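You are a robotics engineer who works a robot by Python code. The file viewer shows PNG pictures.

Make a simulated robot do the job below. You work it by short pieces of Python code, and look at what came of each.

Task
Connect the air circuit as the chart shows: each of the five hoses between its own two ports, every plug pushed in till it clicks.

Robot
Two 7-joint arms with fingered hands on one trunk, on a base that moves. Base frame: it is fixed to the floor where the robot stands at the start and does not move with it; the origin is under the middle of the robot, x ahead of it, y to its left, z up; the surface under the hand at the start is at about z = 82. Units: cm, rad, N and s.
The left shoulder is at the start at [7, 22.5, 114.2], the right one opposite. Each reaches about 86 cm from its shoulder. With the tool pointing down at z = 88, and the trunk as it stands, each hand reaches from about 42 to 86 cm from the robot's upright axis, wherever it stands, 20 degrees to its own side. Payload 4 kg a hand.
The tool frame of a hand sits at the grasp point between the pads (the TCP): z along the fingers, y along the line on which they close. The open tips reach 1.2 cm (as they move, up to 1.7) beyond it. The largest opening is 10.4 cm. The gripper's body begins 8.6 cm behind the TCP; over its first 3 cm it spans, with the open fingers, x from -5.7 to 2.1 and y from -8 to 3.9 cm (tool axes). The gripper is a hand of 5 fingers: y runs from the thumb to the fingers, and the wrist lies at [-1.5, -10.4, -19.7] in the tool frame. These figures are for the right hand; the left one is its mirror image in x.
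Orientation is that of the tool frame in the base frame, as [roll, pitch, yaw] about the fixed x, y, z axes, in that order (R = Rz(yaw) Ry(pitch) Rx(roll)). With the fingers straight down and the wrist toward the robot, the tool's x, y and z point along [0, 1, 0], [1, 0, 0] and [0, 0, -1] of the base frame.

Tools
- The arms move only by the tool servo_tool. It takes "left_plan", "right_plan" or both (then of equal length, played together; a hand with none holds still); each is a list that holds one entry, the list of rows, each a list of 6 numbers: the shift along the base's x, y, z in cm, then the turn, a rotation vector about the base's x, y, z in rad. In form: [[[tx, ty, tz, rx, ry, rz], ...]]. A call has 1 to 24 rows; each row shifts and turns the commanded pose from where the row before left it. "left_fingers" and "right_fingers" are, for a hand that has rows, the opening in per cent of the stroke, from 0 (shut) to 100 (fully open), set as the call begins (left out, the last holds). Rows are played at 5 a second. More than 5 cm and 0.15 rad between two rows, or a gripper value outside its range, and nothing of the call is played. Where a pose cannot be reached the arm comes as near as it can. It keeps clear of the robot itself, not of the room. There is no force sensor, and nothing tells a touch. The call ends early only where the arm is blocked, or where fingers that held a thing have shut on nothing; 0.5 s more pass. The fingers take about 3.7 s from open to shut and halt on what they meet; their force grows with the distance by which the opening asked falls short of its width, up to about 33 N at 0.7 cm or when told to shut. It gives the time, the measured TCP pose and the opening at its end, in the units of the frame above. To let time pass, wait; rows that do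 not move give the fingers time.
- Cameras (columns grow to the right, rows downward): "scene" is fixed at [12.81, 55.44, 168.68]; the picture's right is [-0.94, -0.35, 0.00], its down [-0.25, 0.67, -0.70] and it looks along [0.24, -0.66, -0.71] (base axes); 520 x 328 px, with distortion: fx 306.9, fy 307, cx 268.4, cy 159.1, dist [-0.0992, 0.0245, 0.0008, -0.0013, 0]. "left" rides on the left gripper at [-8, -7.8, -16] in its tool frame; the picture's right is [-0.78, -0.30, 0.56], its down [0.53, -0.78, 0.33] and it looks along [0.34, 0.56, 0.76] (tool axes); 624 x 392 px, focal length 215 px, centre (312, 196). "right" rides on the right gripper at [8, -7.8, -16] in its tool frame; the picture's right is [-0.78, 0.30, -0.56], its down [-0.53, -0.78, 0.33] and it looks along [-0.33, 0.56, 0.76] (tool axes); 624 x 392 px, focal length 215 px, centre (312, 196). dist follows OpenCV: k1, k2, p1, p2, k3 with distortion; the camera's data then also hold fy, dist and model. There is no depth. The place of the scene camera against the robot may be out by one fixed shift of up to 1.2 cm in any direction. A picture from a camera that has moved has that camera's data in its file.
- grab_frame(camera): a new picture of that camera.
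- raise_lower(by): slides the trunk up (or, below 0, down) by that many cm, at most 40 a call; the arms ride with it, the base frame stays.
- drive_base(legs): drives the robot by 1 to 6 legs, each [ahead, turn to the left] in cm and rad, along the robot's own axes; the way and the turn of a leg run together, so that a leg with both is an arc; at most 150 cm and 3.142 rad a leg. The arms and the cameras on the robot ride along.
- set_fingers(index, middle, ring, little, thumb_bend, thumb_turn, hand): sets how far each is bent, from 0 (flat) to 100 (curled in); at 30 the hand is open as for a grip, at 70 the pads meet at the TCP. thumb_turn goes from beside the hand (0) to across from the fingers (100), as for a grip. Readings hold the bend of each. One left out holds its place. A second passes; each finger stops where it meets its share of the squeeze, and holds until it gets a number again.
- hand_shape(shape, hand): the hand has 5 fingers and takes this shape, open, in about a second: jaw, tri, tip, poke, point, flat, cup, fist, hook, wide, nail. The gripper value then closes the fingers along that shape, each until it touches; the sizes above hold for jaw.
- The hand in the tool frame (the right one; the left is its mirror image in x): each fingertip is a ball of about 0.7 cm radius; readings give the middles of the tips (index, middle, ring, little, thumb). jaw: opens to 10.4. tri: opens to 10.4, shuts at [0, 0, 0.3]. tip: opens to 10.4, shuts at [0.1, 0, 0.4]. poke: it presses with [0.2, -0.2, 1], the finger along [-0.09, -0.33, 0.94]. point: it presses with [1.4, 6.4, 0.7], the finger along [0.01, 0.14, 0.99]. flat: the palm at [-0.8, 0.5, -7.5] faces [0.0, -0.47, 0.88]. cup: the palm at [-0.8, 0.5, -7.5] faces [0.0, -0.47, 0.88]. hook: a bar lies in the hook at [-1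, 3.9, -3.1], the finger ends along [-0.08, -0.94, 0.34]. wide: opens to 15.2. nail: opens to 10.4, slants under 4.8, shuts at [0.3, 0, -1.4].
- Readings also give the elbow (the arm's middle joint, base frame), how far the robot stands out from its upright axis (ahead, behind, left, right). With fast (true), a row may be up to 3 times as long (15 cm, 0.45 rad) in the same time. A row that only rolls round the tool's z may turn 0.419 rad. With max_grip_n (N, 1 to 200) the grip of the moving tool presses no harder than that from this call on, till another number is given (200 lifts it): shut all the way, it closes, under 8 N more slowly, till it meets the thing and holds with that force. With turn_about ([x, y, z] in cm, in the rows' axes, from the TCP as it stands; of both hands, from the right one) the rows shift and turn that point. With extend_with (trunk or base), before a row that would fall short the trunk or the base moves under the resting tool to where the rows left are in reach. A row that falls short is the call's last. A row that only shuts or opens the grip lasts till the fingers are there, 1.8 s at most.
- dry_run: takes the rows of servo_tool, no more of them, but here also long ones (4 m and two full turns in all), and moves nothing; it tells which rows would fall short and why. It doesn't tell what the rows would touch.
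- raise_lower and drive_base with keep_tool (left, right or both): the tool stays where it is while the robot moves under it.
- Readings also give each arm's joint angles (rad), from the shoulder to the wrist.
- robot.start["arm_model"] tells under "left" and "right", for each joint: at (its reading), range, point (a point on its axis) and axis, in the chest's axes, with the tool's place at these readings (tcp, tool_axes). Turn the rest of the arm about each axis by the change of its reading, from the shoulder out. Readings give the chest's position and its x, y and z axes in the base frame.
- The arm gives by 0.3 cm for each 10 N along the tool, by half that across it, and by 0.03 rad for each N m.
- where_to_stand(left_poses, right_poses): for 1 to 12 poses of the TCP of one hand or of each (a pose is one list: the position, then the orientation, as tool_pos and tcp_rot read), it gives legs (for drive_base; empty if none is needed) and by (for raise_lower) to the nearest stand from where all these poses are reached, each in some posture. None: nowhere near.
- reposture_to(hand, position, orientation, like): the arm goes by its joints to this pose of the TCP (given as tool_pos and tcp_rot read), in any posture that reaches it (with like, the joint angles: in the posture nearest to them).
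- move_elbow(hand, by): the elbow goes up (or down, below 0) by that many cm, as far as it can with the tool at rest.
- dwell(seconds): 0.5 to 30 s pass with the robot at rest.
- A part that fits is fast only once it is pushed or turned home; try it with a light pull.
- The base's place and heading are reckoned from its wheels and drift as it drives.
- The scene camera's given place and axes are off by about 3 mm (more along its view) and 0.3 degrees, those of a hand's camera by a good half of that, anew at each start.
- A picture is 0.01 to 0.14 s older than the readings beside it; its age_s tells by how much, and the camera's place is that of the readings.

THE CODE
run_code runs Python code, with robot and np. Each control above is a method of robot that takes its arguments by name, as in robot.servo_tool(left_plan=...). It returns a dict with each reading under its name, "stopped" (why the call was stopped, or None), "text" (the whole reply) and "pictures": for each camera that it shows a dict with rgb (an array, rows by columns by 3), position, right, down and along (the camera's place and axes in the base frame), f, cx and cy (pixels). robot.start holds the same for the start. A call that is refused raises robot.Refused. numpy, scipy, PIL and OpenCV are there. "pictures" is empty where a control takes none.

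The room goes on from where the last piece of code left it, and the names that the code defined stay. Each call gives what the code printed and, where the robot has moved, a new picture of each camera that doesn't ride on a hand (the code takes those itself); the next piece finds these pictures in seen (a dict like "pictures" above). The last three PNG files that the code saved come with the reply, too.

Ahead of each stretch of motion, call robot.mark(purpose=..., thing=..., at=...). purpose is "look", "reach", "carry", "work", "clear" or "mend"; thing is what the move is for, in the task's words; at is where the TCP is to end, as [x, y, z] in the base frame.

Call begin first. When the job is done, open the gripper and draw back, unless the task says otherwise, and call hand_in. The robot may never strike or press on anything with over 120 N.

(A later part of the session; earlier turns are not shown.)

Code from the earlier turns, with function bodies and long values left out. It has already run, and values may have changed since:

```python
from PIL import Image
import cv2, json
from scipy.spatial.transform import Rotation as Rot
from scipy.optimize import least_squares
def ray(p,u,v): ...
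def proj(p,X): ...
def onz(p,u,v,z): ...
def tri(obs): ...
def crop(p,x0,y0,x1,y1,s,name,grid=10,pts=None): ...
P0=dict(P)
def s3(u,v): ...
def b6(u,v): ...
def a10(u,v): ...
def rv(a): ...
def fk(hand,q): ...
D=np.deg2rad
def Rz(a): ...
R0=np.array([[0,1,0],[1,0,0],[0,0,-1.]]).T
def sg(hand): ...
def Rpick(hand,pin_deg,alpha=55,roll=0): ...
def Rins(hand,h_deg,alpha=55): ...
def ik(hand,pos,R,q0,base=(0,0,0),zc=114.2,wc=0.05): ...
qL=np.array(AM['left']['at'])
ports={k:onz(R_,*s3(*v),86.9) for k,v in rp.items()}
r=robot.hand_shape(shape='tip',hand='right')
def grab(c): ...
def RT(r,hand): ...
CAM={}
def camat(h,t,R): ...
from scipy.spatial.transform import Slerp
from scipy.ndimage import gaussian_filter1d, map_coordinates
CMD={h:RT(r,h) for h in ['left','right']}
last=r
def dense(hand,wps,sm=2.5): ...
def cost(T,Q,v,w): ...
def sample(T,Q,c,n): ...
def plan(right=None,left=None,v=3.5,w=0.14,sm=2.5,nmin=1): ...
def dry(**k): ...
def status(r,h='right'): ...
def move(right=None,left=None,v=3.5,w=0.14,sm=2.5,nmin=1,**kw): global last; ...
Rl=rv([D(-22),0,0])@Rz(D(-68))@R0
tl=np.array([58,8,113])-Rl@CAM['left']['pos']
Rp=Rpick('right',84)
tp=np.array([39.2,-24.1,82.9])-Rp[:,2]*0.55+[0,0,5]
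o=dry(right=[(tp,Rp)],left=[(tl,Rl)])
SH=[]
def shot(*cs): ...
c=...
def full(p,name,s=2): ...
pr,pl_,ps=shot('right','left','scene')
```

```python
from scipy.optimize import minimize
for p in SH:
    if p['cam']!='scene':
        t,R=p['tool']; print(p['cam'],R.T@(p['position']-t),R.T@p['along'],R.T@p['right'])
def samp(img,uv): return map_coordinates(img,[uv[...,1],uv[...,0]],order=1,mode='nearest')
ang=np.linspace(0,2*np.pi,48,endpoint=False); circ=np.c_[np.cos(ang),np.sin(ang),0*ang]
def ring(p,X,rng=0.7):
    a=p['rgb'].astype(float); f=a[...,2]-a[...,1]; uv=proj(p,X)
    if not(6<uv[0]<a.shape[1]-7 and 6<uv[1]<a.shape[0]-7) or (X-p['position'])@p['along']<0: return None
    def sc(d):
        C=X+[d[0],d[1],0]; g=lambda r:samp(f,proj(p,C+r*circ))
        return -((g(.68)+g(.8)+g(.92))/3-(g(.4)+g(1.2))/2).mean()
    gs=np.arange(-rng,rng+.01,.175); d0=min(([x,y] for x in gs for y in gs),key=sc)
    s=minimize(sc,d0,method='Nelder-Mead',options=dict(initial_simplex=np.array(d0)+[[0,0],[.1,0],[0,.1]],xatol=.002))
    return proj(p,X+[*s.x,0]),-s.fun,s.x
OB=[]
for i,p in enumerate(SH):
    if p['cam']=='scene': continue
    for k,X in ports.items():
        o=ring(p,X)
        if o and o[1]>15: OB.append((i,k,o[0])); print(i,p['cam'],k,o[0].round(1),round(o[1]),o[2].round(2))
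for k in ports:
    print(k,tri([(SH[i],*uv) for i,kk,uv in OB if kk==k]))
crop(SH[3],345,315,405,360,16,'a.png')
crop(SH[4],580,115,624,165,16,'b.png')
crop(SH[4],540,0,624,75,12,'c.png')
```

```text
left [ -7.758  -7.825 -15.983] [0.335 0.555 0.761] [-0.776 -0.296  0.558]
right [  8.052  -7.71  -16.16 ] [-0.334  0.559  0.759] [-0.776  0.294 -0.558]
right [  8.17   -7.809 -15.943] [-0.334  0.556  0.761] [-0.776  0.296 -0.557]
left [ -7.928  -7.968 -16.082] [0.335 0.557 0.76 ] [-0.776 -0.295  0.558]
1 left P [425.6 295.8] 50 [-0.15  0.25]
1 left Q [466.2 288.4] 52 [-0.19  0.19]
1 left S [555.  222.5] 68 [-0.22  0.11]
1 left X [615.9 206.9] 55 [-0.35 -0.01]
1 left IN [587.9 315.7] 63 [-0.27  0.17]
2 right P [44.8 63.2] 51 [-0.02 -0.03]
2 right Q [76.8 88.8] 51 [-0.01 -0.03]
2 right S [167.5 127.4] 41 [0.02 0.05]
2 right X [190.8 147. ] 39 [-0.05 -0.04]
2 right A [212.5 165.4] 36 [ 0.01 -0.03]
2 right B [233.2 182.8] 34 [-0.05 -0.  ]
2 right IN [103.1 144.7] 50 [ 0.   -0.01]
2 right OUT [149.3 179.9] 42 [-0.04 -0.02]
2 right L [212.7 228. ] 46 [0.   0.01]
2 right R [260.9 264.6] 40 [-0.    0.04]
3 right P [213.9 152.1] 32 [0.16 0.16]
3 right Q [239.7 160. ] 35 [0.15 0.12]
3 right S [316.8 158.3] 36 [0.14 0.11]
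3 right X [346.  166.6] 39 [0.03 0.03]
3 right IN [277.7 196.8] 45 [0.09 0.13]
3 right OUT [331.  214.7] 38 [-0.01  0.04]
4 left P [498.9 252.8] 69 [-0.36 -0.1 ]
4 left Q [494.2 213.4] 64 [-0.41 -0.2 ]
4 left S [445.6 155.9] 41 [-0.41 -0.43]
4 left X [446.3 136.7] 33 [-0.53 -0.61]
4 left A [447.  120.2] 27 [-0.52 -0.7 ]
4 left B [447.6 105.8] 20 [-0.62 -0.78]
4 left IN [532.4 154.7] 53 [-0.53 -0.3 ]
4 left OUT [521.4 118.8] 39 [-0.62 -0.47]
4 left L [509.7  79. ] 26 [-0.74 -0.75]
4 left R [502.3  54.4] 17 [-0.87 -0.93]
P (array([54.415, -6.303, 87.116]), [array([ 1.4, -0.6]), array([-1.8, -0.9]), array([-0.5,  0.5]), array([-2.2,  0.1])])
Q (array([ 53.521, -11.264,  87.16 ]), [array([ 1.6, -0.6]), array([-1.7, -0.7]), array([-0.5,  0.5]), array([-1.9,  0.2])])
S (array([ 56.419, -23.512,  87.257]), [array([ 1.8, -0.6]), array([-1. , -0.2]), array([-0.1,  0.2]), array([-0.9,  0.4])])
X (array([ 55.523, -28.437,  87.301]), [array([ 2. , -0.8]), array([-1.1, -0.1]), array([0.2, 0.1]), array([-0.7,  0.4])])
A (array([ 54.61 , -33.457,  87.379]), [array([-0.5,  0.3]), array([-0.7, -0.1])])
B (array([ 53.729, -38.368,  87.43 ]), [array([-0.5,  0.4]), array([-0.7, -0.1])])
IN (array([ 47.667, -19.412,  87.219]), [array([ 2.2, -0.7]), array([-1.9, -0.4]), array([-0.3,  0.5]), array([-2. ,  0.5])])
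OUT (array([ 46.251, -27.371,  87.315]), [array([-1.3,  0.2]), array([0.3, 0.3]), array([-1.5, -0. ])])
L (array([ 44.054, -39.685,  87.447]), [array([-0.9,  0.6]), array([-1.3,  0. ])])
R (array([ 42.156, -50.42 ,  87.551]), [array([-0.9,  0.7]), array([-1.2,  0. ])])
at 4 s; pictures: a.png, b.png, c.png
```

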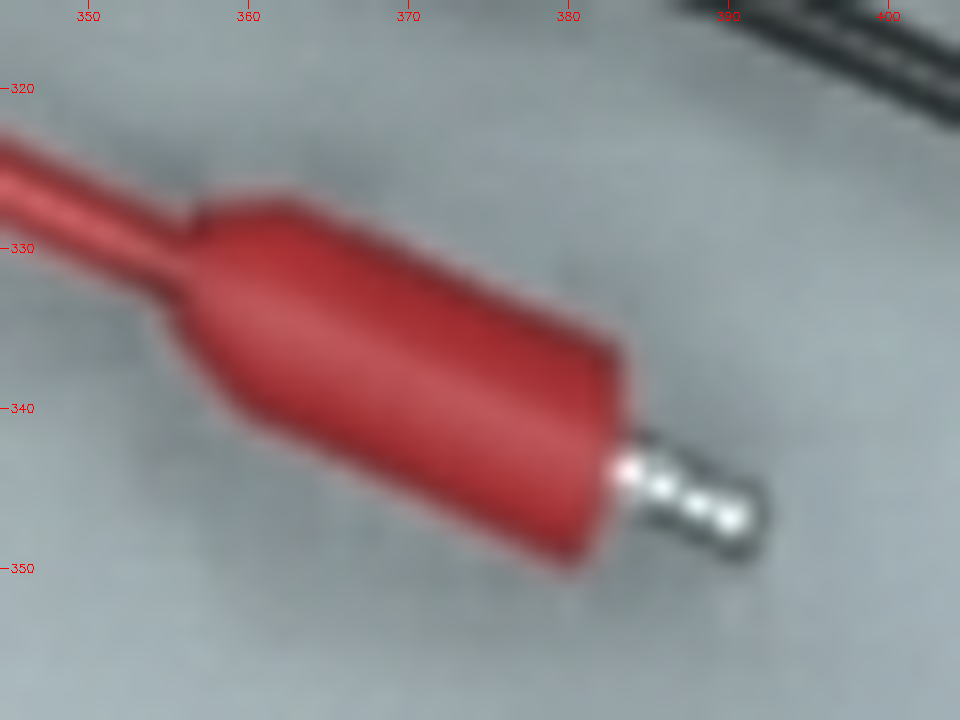

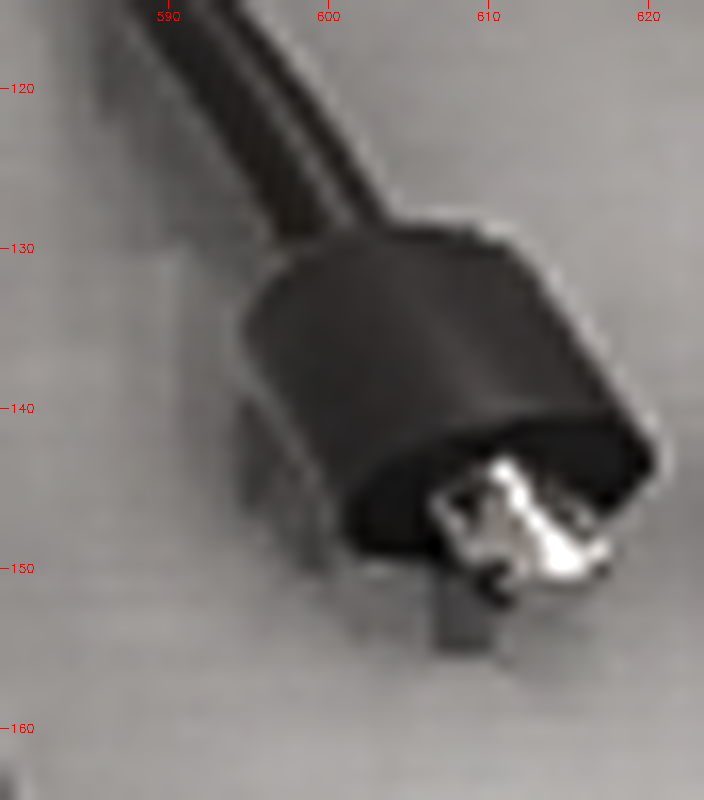

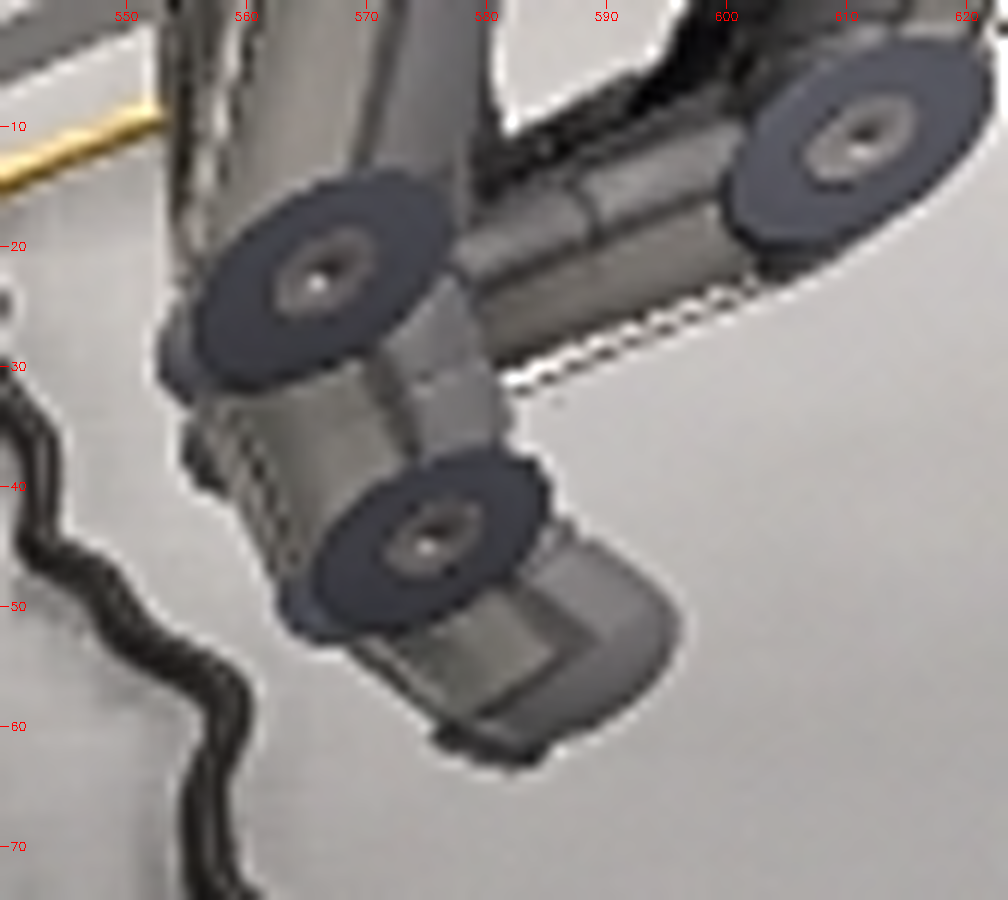

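```python
NOM={'right':dict(pos=np.array([8.,-7.8,-16.]),M=np.array([[-.776,.296,-.557],[-.535,-.777,.332],[-.335,.556,.761]]).T),
     'left':dict(pos=np.array([-8.,-7.8,-16.]),M=np.array([[-.776,-.296,.557],[.535,-.777,.332],[.335,.556,.761]]).T)}
for h in NOM:
    U,_,V=np.linalg.svd(NOM[h]['M']); NOM[h]['M']=U@V
def Mof(p):
    U,_,V=np.linalg.svd(np.c_[p['right'],p['down'],p['along']]); return U@V
def toolof(p):
    p=p.get('raw',p); n=NOM[p['cam']]; R=Mof(p)@n['M'].T; return p['position']-R@n['pos'],R
for p in SH:
    if p['cam']!='scene': t,R=toolof(p); print(p['cam'],t,p['tool'][0],Rot.from_matrix(R@p['tool'][1].T).as_rotvec())
print(CMD['right'][0],CMD['left'][0])
CAL={c:np.zeros(7) for c in ['left','right','scene']}; PER={}
def cal(p,c=None,s=None):
    p=p.get('raw',p)
    if c is None: c=CAL[p['cam']]
    if s is None: s=PER.get(id(p),np.zeros(6))
    M0=Mof(p); M=rv(s[3:])@M0@rv(c[3:6]); q=dict(p); q['raw']=p
    q['position']=p['position']+M0@c[:3]+s[:3]; q['right'],q['down'],q['along']=M.T
    q['f']=p['f']*(1+c[6]); q['cx']=p['cx']-.5; q['cy']=p['cy']-.5
    if 'fy' in p: q['fy']=p['fy']*(1+c[6])
    return q
def bundle(verbose=True,sf=0.004):
    ks=list(ports); ids=sorted({i for i,_,_ in OB}); cs=list(CAL)
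    by={i:([ks.index(k) for j,k,_ in OB if j==i],np.array([uv for j,_,uv in OB if j==i])) for i in ids}
    x0=np.r_[np.array([ports[k][:2] for k in ks]).ravel(),ports['P'][2],np.concatenate([CAL[c] for c in cs]),np.concatenate([PER.get(id(SH[i]),np.zeros(6)) for i in ids])]
    def un(x): return np.c_[x[:20].reshape(10,2),np.full(10,x[20])],dict(zip(cs,x[21:42].reshape(3,7))),x[42:].reshape(-1,6)
    def f(x,only=False):
        X,C,S=un(x); e=[(proj(cal(SH[i],C[SH[i]['cam']],S[j]),X[by[i][0]])-by[i][1]).ravel()/.2 for j,i in enumerate(ids)]
        if only: return e
        for c in cs: e.append(C[c]/(np.r_[[.9]*3,[.005]*3,.004] if c=='scene' else np.r_[[.15]*3,[.003]*3,sf]))
        e.append((S/np.r_[[.06]*3,[.001]*3]).ravel()); return np.concatenate(e)
    s=least_squares(f,x0,x_scale='jac',loss='soft_l1',f_scale=2); X,C,S=un(s.x)
    for k,v in zip(ks,X): ports[k]=v
    CAL.update(C)
    for j,i in enumerate(ids): PER[id(SH[i])]=S[j]
    if verbose:
        print({k:v.round(2).tolist() for k,v in ports.items()}); print({c:np.r_[v[:3],v[3:]*1000].round(2).tolist() for c,v in CAL.items()})
        for j,(i,e) in enumerate(zip(ids,f(s.x,True))): 
            if verbose>1 or j>=len(ids)-5: print(i,SH[i]['cam'],'rms',(e*.2).std().round(2),np.r_[S[j][:3],S[j][3:]*1000].round(2))
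for k,X in ports.items():
    o=ring(SH[5],X+[-1,1,0])
    print(k,o)
    if o[1]>8: OB.append((5,k,o[0]))
bundle()
```

```text
left [ 61.059  -3.299 107.485] [ 61.09  -3.55 107.5 ] [0. 0. 0.]
right [ 40.596 -45.684 111.569] [ 40.43 -45.75 111.38] [ 0.    -0.004  0.001]
right [ 39.33  -25.591  94.633] [ 39.32 -25.78  94.58] [ 0.001 -0.     0.001]
left [67.846 -1.911 99.843] [67.82 -2.1  99.81] [-0.002 -0.001  0.001]
[ 39.167 -25.914  94.351] [68.125 -2.02  99.81 ]
P (array([220.404, 177.419]), np.float64(3.4013002860187753), array([ 0.204, -0.929]))
Q (array([228.648, 168.491]), np.float64(2.8815720712353463), array([ 0.18 , -0.947]))
S (array([235.331, 145.954]), np.float64(2.094326796566038), array([-0.019, -0.514]))
X (array([242.355, 139.101]), np.float64(1.8203639626645067), array([-0.194, -0.305]))
A (array([249.36 , 131.847]), np.float64(1.5924246658163839), array([-0.165, -0.479]))
B (array([255.636, 125.009]), np.float64(1.7252869828393822), array([-0.117, -0.526]))
IN (array([251.742, 157.727]), np.float64(2.3048498397777304), array([ 0.228, -0.804]))
OUT (array([262.806, 146.047]), np.float64(1.7748768124272616), array([-0.025, -0.398]))
L (array([279.543, 129.93 ]), np.float64(0.21618228211180765), array([-0.84 ,  0.423]))
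R (array([288.513, 115.448]), np.float64(0.06140009095254124), array([0.539, 0.623]))
{'P': [54.27, -6.17, 87.17], 'Q': [53.4, -11.11, 87.17], 'S': [56.34, -23.37, 87.17], 'X': [55.45, -28.32, 87.17], 'A': [54.59, -33.26, 87.17], 'B': [53.71, -38.22, 87.17], 'IN': [47.57, -19.27, 87.17], 'OUT': [46.18, -27.19, 87.17], 'L': [43.99, -39.57, 87.17], 'R': [42.08, -50.45, 87.17]}
{'left': [0.05, 0.02, 0.02, -2.36, -0.62, -1.14, 1.46], 'right': [-0.12, -0.0, -0.13, -2.08, -3.42, 1.58, -3.69], 'scene': [0.0, -0.0, 0.0, 0.0, -0.0, 0.0, 0.0]}
1 left rms 0.02 [-0.01 -0.03  0.   -0.28  0.16  0.05]
2 right rms 0.04 [-0.    0.02  0.02  0.65 -0.13 -0.41]
3 right rms 0.08 [-0.01  0.01 -0.02 -0.31  0.23  0.46]
4 left rms 0.05 [ 0.03 -0.   -0.01  0.08 -0.23  0.32]
at 4 s; pictures: none, as the robot has not moved
```

```python
from scipy.spatial import ConvexHull
DIM=np.array([0.85,2.3,2.95,0.4]); LP=1.2
def basis(a):
    u=np.cross(a,[0,0,1.] if abs(a[2])<.8 else [1.,0,0]); u/=np.linalg.norm(u); return u,np.cross(a,u)
def bodypts(C,a,dim):
    u,v=basis(a); c=np.outer(np.cos(ang),u)+np.outer(np.sin(ang),v)
    return np.r_[C+dim[0]*c,C-a*dim[1]+dim[0]*c,C-a*dim[2]+dim[3]*c]
def pinpts(C,a):
    u,v=basis(a); c=np.outer(np.cos(ang),u)+np.outer(np.sin(ang),v)
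    return np.r_[C+.33*c,C+a*(LP-.15)+.33*c,C+a*LP+.2*c]
def hull(uv): return uv[ConvexHull(uv).vertices]
def outline(p,C,a,dim,n=70):
    H=hull(proj(p,bodypts(C,a,dim))); H=np.r_[H,H[:1]]; d=np.diff(H,axis=0); l=np.linalg.norm(d,axis=1); c=np.r_[0,np.cumsum(l)]
    s=np.linspace(0,c[-1],n,endpoint=False); i=np.searchsorted(c,s,side='right')-1
    t=d[i]/l[i,None]; return H[i]+t*(s-c[i])[:,None],np.c_[t[:,1],-t[:,0]]
def feat(p,col):
    a=p['rgb'].astype(float); r,g,b=a[...,0],a[...,1],a[...,2]
    return {'black':-np.minimum(a.mean(2),150),'red':r-1.3*g,'blue':b-1.3*r,'green':g-0.65*(r+b),'yellow':(r+g)/2-b}[col]
def inballs(p,uv,balls):
    d=np.array([ray(p,*q)[1] for q in uv]); m=np.zeros(len(uv),bool)
    for c,r in balls: m|=np.linalg.norm(np.cross(d,c-p['position']),axis=1)<r
    return m
def fitplug(views,C,a,col,z=None,flat=False,fitdim=False,balls=None,rngs=(.5,.35,.2,.15),prior=None,thr=6):
    C=np.array(C,float); a=np.array(a,float); a/=np.linalg.norm(a); dim=DIM.copy(); a0=a.copy(); C0=C.copy()
    F=[feat(p,col) for p in views]
    for rg in rngs:
        E=[]
        for j,(p,f) in enumerate(zip(views,F)):
            q,n=outline(p,C,a,dim); sc=np.ptp(q,axis=0).mean()/2.6; m=max(rg*sc,1.5)
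            s=np.arange(-m,m+.01,.1); Pn=q[:,None]+n[:,None]*s[None,:,None]
            g=samp(f,Pn-.7*n[:,None])-samp(f,Pn+.7*n[:,None]); g=gaussian_filter1d(g,3,axis=1,mode='nearest'); k=g.argmax(1)
            bl=[(C+a*t,.45) for t in (.1,.5,.9)]+[(C-a*(dim[2]+t),.5) for t in (0,.4)]+(balls[j] if balls else [])
            ok=(g.max(1)>max(thr,.25*np.percentile(g.max(1),80)))&(k>0)&(k<len(s)-1)&~inballs(p,q,bl)&(q[:,0]>1)&(q[:,0]<f.shape[1]-2)&(q[:,1]>1)&(q[:,1]<f.shape[0]-2)
            E.append((Pn[np.arange(len(q)),k][ok],n[ok]))
        u,v=basis(a)
        def un(x):
            b=a+x[3]*u+x[4]*v; return C+x[:3],b/np.linalg.norm(b),(dim+x[5:] if fitdim else dim)
        def res(x):
            c,b,d=un(x); e=[]
            for p,(q,n) in zip(views,E):
                if len(q): eq=ConvexHull(proj(p,bodypts(c,b,d))).equations; e.append((q@eq[:,:2].T+eq[:,2]).max(1)/.4)
            if z is not None: e.append([(c[2]-1.2*b[2]-z)/.01]*8)
            if flat: e.append([b[2]/.01]*4)
            if prior: e.append(prior(c,b))
            e.append((c-C0)/1.); e.append((b-a0)/.3)
            if fitdim: e.append((d-DIM)/.2)
            return np.concatenate(e)
        s=least_squares(res,np.zeros(9 if fitdim else 5),loss='cauchy',f_scale=1.5); C,a,dim=un(s.x)
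    print(col,'face',C.round(2),'axis',a.round(3),'yaw',np.degrees(np.arctan2(a[1],a[0])).round(1),'n',[len(e[0]) for e in E],'med',(np.median(abs(s.fun))*.4).round(2),dim.round(2) if fitdim else '')
    return C,a,E
def overlay(views,C,a,name,E=None,extra=None,size=560,half=3.6):
    ims=[]
    for j,p in enumerate(views):
        c=proj(p,C-a*.6); dd=C-p['position']; hw=int(half*p['f']*np.linalg.norm(dd)**.5/(dd@p['along'])**1.5)+1; s=size/(2*hw)
        M=np.array([[s,0,size/2-s*c[0]],[0,s,size/2-s*c[1]]]); im=cv2.warpAffine(p['rgb'],M,(size,size),flags=cv2.INTER_CUBIC)
        T=lambda uv:np.round((np.atleast_2d(uv)-c)*s+size/2).astype(np.int32)
        for pts in (bodypts(C,a,DIM),pinpts(C,a)): cv2.polylines(im,[T(hull(proj(p,pts)))],True,(0,255,255),1,cv2.LINE_AA)
        if E:
            for q in T(E[j][0]) if len(E[j][0]) else []: cv2.circle(im,tuple(q.tolist()),1,(255,0,255),-1)
        if extra is not None:
            for q in T(proj(p,extra)): cv2.drawMarker(im,tuple(q.tolist()),(255,120,0),cv2.MARKER_CROSS,10,1)
        st=10 if hw>15 else 5
        for x in range(int(c[0]-hw)//st*st,int(c[0]+hw)+1,st): X=int(T([x,0])[0,0]); cv2.line(im,(X,0),(X,6),(255,0,0)); cv2.putText(im,str(x),(X-12,18),0,.38,(255,0,0))
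        for y in range(int(c[1]-hw)//st*st,int(c[1]+hw)+1,st): Y=int(T([0,y])[0,1]); cv2.line(im,(0,Y),(6,Y),(255,0,0)); cv2.putText(im,str(y),(8,Y+4),0,.38,(255,0,0))
        ims.append(im)
    Image.fromarray(np.hstack(ims)).save(name)
def dirv(d): return np.array([np.cos(D(d)),np.sin(D(d)),0])
V=[cal(SH[i]) for i in (2,3,4)]
X,e=tri([(V[0],143.5,280.2),(V[1],381.8,343.3)]); print(X,e,tri([(V[0],151,284.3),(V[1],392.3,347.6)]))
C,a,E=fitplug(V,X,dirv(-98),'red',fitdim=True); overlay(V,C,a,'a.png',E)
V=[cal(SH[i]) for i in (2,4)]
X,e=tri([(V[0],85.5,208),(V[1],610.5,145)]); print(X,e)
C,a,E=fitplug(V,X,dirv(84),'black',fitdim=True); overlay(V,C,a,'b.png',E)
```

```text
[ 33.142 -35.261  82.837] [array([-0.,  0.]), array([-0., -0.])] (array([ 32.989, -36.508,  82.574]), [array([-0. ,  0.1]), array([-0. , -0.1])])
red face [ 33.16 -35.25  82.72] axis [-0.19  -0.982 -0.   ] yaw -100.9 n [51, 52, 26] med 0.11 [0.7  2.3  2.96 0.43]
[ 39.109 -22.517  82.784] [array([ 0.1, -0. ]), array([ 0.2, -0. ])]
black face [ 39.05 -22.61  82.66] axis [ 0.165  0.986 -0.031] yaw 80.5 n [53, 43] med 0.09 [0.71 2.4  2.97 0.44]
at 4 s; pictures: a.png, b.png
```

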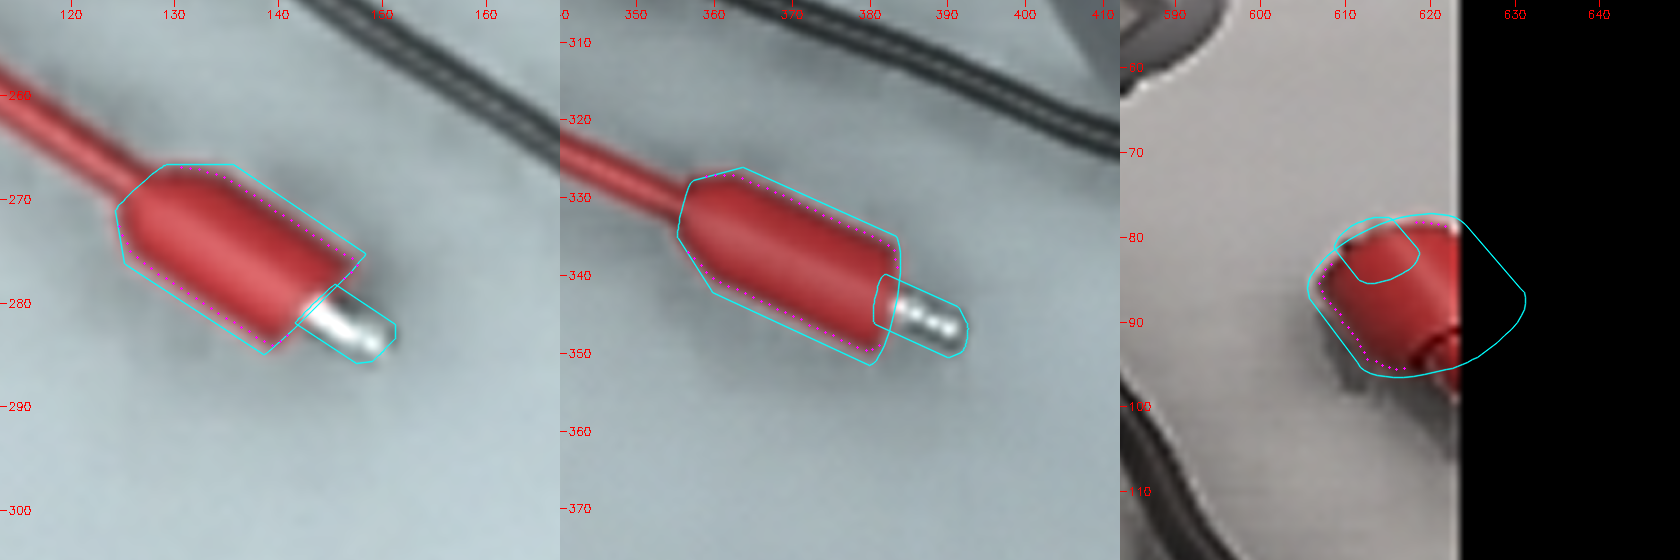

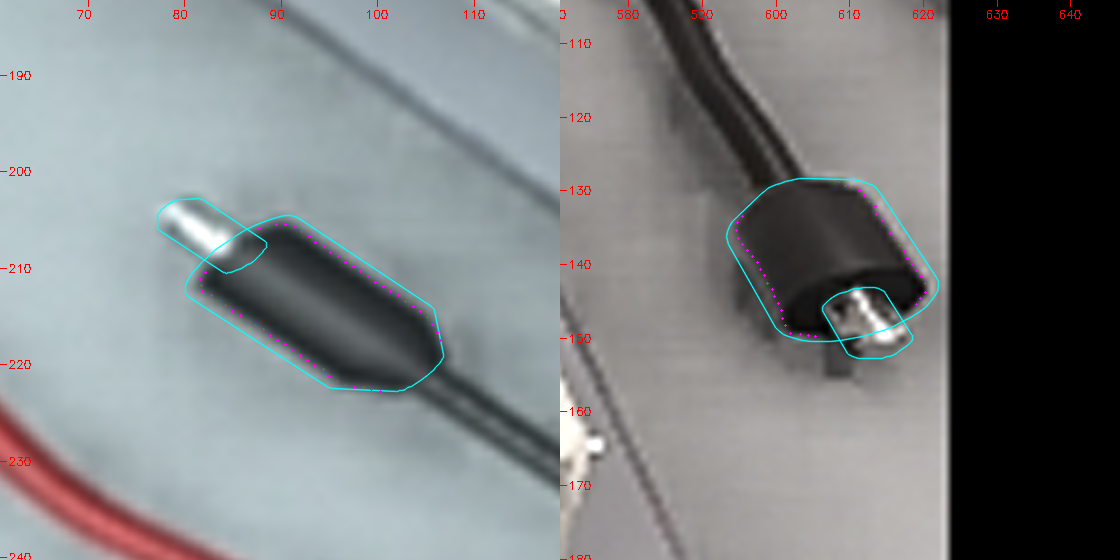

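```python
DIM=np.array([0.7,2.35,2.97,0.43])
G=np.array([0.05,-0.07,0.38])
def look(*cs,verbose=False):
    ps=shot(*cs); ps=ps if isinstance(ps,list) else [ps]; out=[]
    for p in ps:
        if p['cam']!='scene':
            i=[j for j,q in enumerate(SH) if q is p][0]; c=cal(p); ob=[]
            for k,X in ports.items():
                d=X-c['position']
                if -d[2]/np.linalg.norm(d)<.22 or k in DONE: continue
                o=ring(c,X,rng=.18)
                if o and o[1]>(15 if p['cam']=='left' else 20) and np.linalg.norm(o[0]-proj(c,X))<1.6: ob.append((k,o[0]))
            if len(ob)>=2:
                Xs=np.array([ports[k] for k,_ in ob]); uv=np.array([u for _,u in ob])
                s=least_squares(lambda s:np.r_[(proj(cal(p,None,s),Xs)-uv).ravel()/.2,s/np.r_[[.04]*3,[.0008]*3]],np.zeros(6),x_scale=np.r_[[.04]*3,[.0008]*3],loss='soft_l1')
                PER[id(p)]=s.x; p['ob']=[(i,k,u) for k,u in ob]
                print(p['cam'],i,'rings',[k for k,_ in ob],'raw',(proj(c,Xs)-uv).mean(0).round(2),'rms',(s.fun[:-6]*.2).std().round(2))
        out.append(cal(p))
    return out if len(out)>1 else out[0]
DONE=set()
def sphere(c,r):
    u=np.random.RandomState(0).randn(400,3); return c+r*u/np.linalg.norm(u,axis=1)[:,None]
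def tipview(views,t,R,name,size=700,half=4.5,plug=None):
    ft=np.array(last['right_fingertips'])[[0,4]]; ims=[]
    for p in views:
        C=t+R@G; c=proj(p,C); dd=C-p['position']; hw=half*p['f']*np.linalg.norm(dd)**.5/(dd@p['along'])**1.5; s=size/(2*hw)
        im=cv2.warpAffine(p['rgb'],np.array([[s,0,size/2-s*c[0]],[0,s,size/2-s*c[1]]]),(size,size),flags=cv2.INTER_CUBIC)
        T=lambda uv:np.round((np.atleast_2d(uv)-c)*s+size/2).astype(np.int32)
        for f in ft: cv2.polylines(im,[T(hull(proj(p,sphere(t+R@f,.72))))],True,(255,160,0),1,cv2.LINE_AA)
        if plug:
            for pts in (bodypts(*plug,DIM),pinpts(*plug)): cv2.polylines(im,[T(hull(proj(p,pts)))],True,(0,255,255),1,cv2.LINE_AA)
        ims.append(im)
    Image.fromarray(np.hstack(ims)).save(name)
V=[cal(SH[i]) for i in (2,4)]
Cb,ab,E=fitplug(V,C,a,'black',z=82.7,flat=True)
def yaw(a): return np.degrees(np.arctan2(a[1],a[0]))
Rp=Rpick('right',yaw(ab)); g=Cb-ab*1.6; tg=g-Rp@G
robot.mark(purpose='reach',thing='black hose plug',at=tg.tolist())
last=robot.raise_lower(by=11,keep_tool='both'); status(last); status(last,'left')
move(right=[(tg+[-.15,-.3,1.6],Rp)])
pr,pl_=look('right','left'); t,R=toolof(pr); print('tool',t,t-CMD['right'][0],'pinch',t+R@G,'goal',g)
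tipview([pr,pl_],t,R,'a.png',plug=(Cb,ab))
```

```text
black face [ 39.05 -22.63  82.7 ] axis [ 0.17   0.985 -0.002] yaw 80.2 n [52, 44] med 0.09 
t=5.8 stop=None right pos [ 39.31 -25.78  94.37] err [0.14 0.13 0.02] roterr [ 0.001 -0.001 -0.002] w 3.45 q [-0.354, 0.511, 0.358, 2.313, 0.998, -1.223, 0.45] elbow [-0.87, -39.43, 97.69] chest 125.01 tips [0.09, 2.32, 0.42] [-0.01, -2.5, 0.35]
t=5.8 stop=None left pos [68.   -2.06 99.65] err [-0.12 -0.04 -0.16] roterr [-0.001 -0.004  0.003] w 10.36 q [1.028, 0.093, -0.553, 0.864, 1.361, -1.182, -0.867] elbow [36.1, 24.56, 109.5] chest 125.01 tips [-0.61, 5.8, 0.32] [-0.01, -5.88, 0.14]
t=7.3 stop=None right pos [ 38.83 -24.62  84.68] err [0.17 0.15 0.1 ] roterr [ 0.001 -0.002 -0.003] w 3.45 q [-0.449, 0.363, 0.237, 2.149, 0.853, -0.981, 0.298] elbow [-4.35, -34.59, 96.74] chest 125.01 tips [0.09, 2.32, 0.42] [-0.01, -2.5, 0.35]
right 6 rings ['P', 'Q', 'S', 'X', 'A'] raw [0.68 1.32] rms 0.04
left 7 rings ['S', 'X', 'A', 'B', 'OUT', 'L', 'R'] raw [0.95 0.16] rms 0.1
tool [ 38.923 -24.451  84.869] [0.265 0.321 0.285] pinch [ 38.899 -24.184  84.587] goal [ 38.783 -24.205  82.701]
at 7 s; pictures: scene, a.png
```

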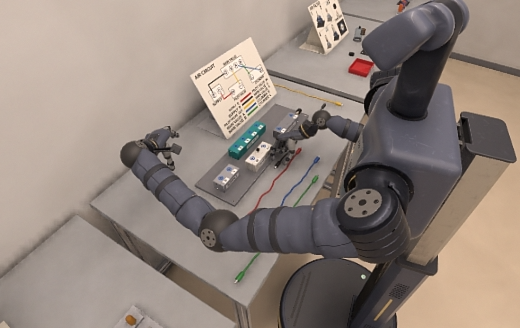

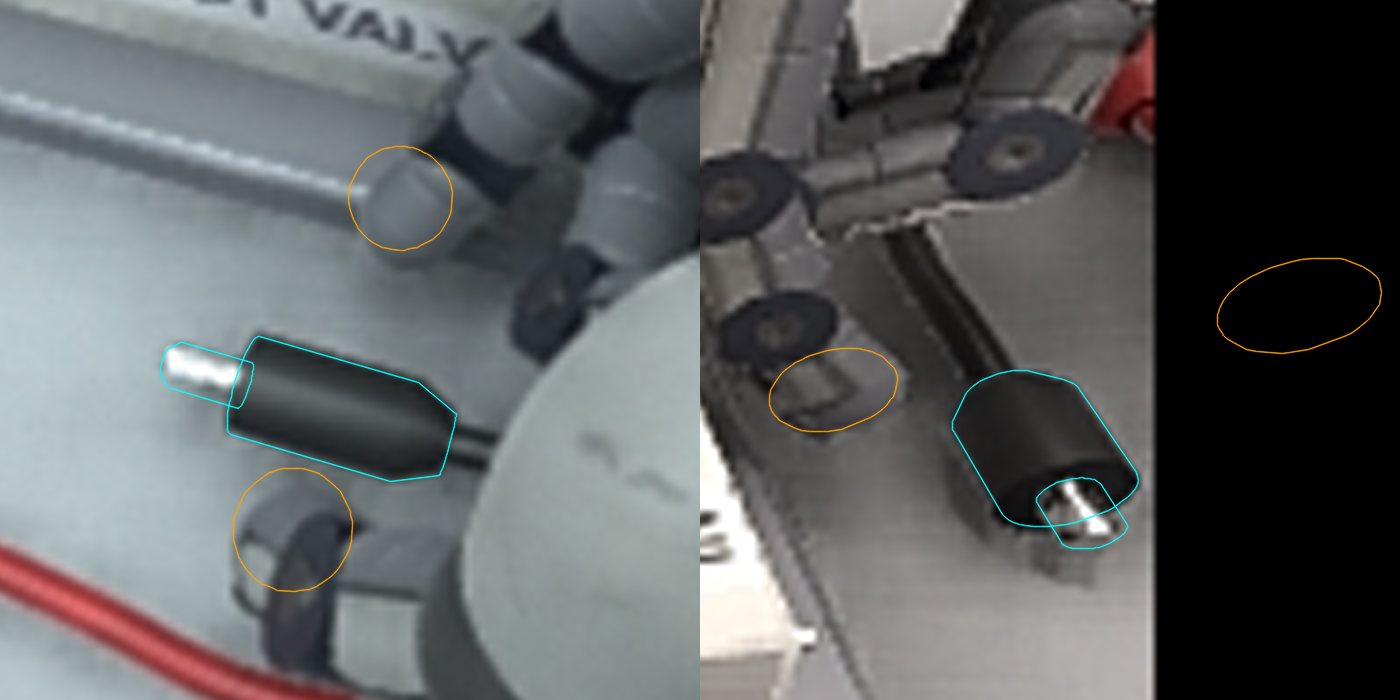

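```python
def shift(d,**k): return move(right=[(CMD['right'][0]+np.array(d,float),CMD['right'][1])],**k)
def hold(n=1,**k):
    global last
    last=robot.servo_tool(right_plan=[[[0.]*6]*n],**k); status(last); return last
shift([0,0,-1.73],v=1.0,right_fingers=25)
pr0,pl0=look('right','left'); t,R=toolof(pr0); print(t+R@G); tipview([pr0,pl0],t,R,'a.png',plug=(Cb,ab))
hold(1,right_fingers=0)
pr,pl_=look('right','left'); t,R=toolof(pr); print(t+R@G,last['right_bend']); tipview([pr,pl_],t,R,'b.png',plug=(Cb,ab))
```

```text
t=8.3 stop=None right pos [ 38.93 -24.76  83.09] err [0.27 0.01 0.24] roterr [ 0.001 -0.002 -0.004] w 2.07 q [-0.452, 0.358, 0.223, 2.103, 0.864, -0.939, 0.262] elbow [-4.67, -34.49, 96.69] chest 125.02 tips [-0.05, 1.84, 0.39] [0.21, -1.85, 0.26]
right 8 rings ['P', 'Q', 'S', 'X', 'A', 'IN', 'OUT'] raw [ 1.11 -0.2 ] rms 0.06
left 9 rings ['S', 'X', 'A', 'B', 'OUT', 'L', 'R'] raw [0.86 0.26] rms 0.1
[ 38.781 -24.292  82.922]
t=9.8 stop=None right pos [ 38.9  -24.75  83.09] err [0.24 0.02 0.24] roterr [-0.001 -0.    -0.004] w 0.53 q [-0.452, 0.358, 0.223, 2.105, 0.864, -0.941, 0.262] elbow [-4.67, -34.49, 96.69] chest 125.01 tips [0.08, 1.02, 0.39] [0.04, -1.17, 0.42]
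right 10 rings ['P', 'Q', 'S', 'X', 'IN', 'OUT'] raw [ 0.86 -0.72] rms 0.11
left 11 rings ['S', 'X', 'A', 'B', 'OUT', 'L', 'R'] raw [1.07 0.09] rms 0.08
[ 38.765 -24.279  82.914] [67.0, 97.0, 99.0, 100.0, 67.0, 100.0]
at 10 s; pictures: scene, a.png, b.png
```

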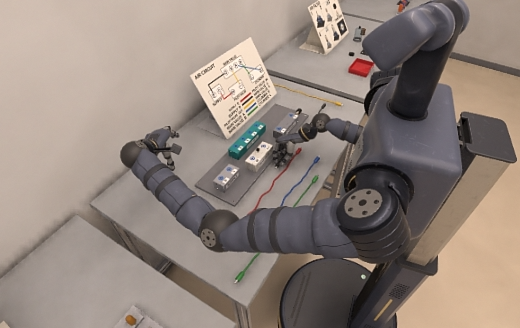

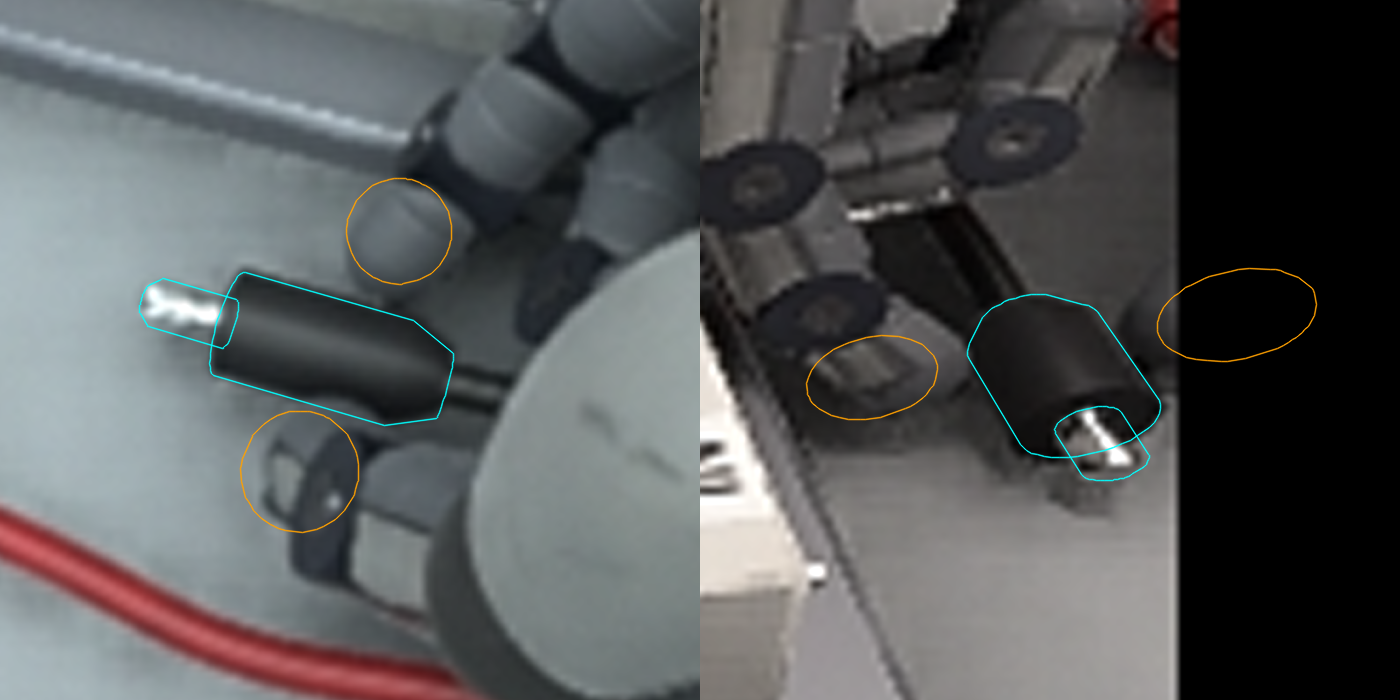

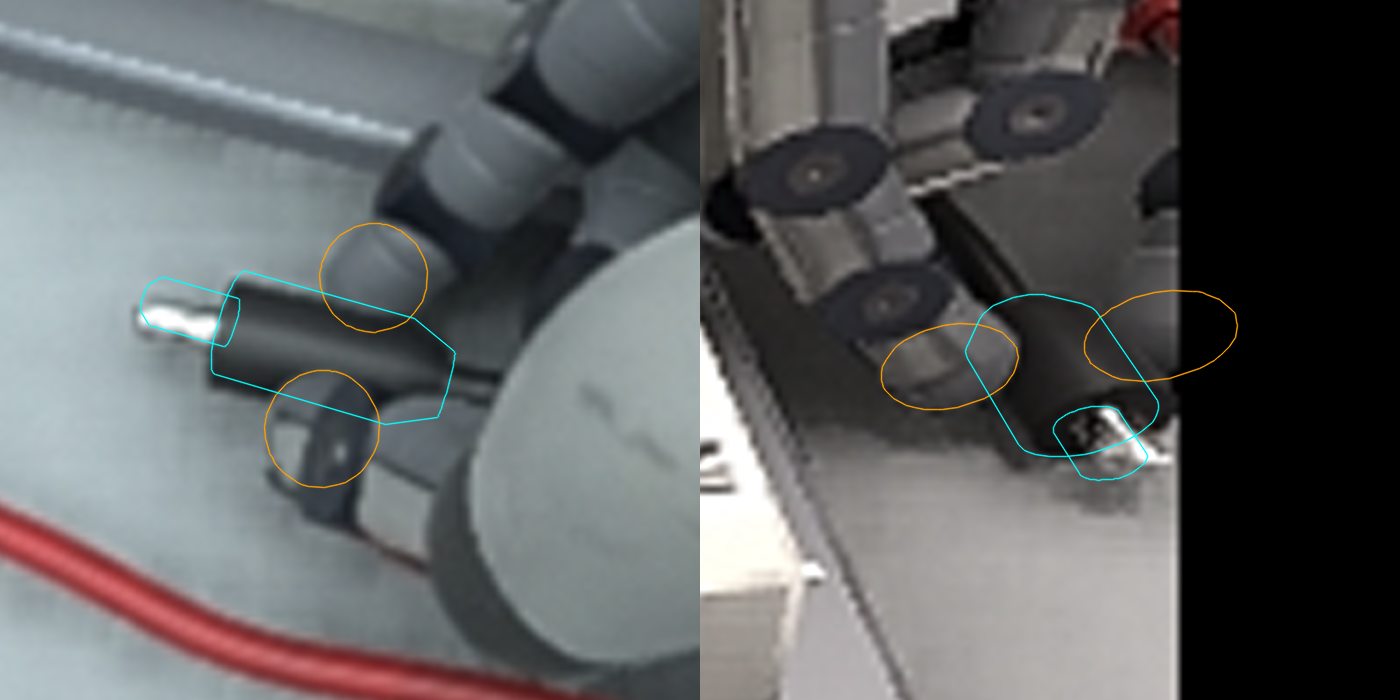

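```python
def fingerballs(p,t,R):
    ft=np.array(last['right_fingertips']); i,th=ft[0],ft[4]
    if p['cam']=='right':
        b=[(th,.85),(th+[0,-.4,-1],1.0),(th+[0,-.8,-1.9],1.1),(th+[0,-1.2,-3],1.1),(i+[0,-.1,0],.8)]
    else:
        b=[(i,.9),(i+[0,.3,-.8],.95),(i+[0,.7,-1.6],1.),(i+[0,1.2,-2.6],1.),(th,.8)]
    return [(t+R@c,r) for c,r in b]
def inhand(views,col,name='a.png',extra=None,init=None,**k):
    global HC,HA
    t,R=toolof(views[0]); C,a=init or (t+R@HC,R@HA)
    C,a,E=fitplug(views,C,a,col,balls=[fingerballs(p,t,R) for p in views],**k)
    HC=R.T@(C-t);HA=R.T@a; d=G-HC
    print('in tool: face',HC.round(2),'axis',HA.round(3),'alpha',np.degrees(np.arctan2(HA[0],HA[2])).round(1),'pinch behind face',(-d@HA).round(2),'off',(d-(d@HA)*HA).round(2),'| tip',(C+a*LP).round(2))
    overlay(views,C,a,name,E,extra,size=700); return C,a,t,R
t,R=toolof(pr); HC=R.T@(Cb-t); HA=R.T@ab
inhand([pr,pl_],'black','a.png')
robot.mark(purpose='carry',thing='black hose plug to supply P',at=(ports['P']+[0,0,3.5]).tolist())
shift([0.5,2.5,4],v=2)
pr,pl_=look('right','left'); inhand([pr,pl_],'black','b.png'); full(pl_,'c.png')
```

```text
black face [ 38.9  -22.56  82.64] axis [ 0.111  0.993 -0.038] yaw 83.6 n [19, 18] med 0.22 
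in tool: face [ 1.29 -0.23  1.59] axis [ 0.795 -0.061  0.604] alpha 52.8 pinch behind face 1.73 off [ 0.13  0.06 -0.17] | tip [ 39.03 -21.37  82.59]
t=11.3 stop=None right pos [ 39.25 -22.32  87.12] err [ 0.09 -0.05  0.27] roterr [-0.001 -0.    -0.004] w 0.71 q [-0.407, 0.323, 0.202, 2.224, 0.761, -1.063, 0.38] elbow [-3.57, -33.35, 95.8] chest 125.23 tips [0.07, 1.12, 0.42] [0.1, -1.36, 0.22]
right 12 rings ['P', 'Q', 'S', 'X', 'A', 'B', 'IN'] raw [0.32 0.6 ] rms 0.09
left 13 rings ['S', 'X', 'A', 'B', 'OUT', 'L', 'R'] raw [1.01 0.14] rms 0.09
black face [ 39.47 -20.14  86.51] axis [ 0.127  0.992 -0.016] yaw 82.7 n [26, 10] med 0.06 
in tool: face [ 1.24 -0.38  1.64] axis [ 0.808 -0.049  0.588] alpha 53.9 pinch behind face 1.72 off [ 0.2   0.22 -0.25] | tip [ 39.63 -18.95  86.49]
at 11 s; pictures: scene, a.png, b.png, c.png
```

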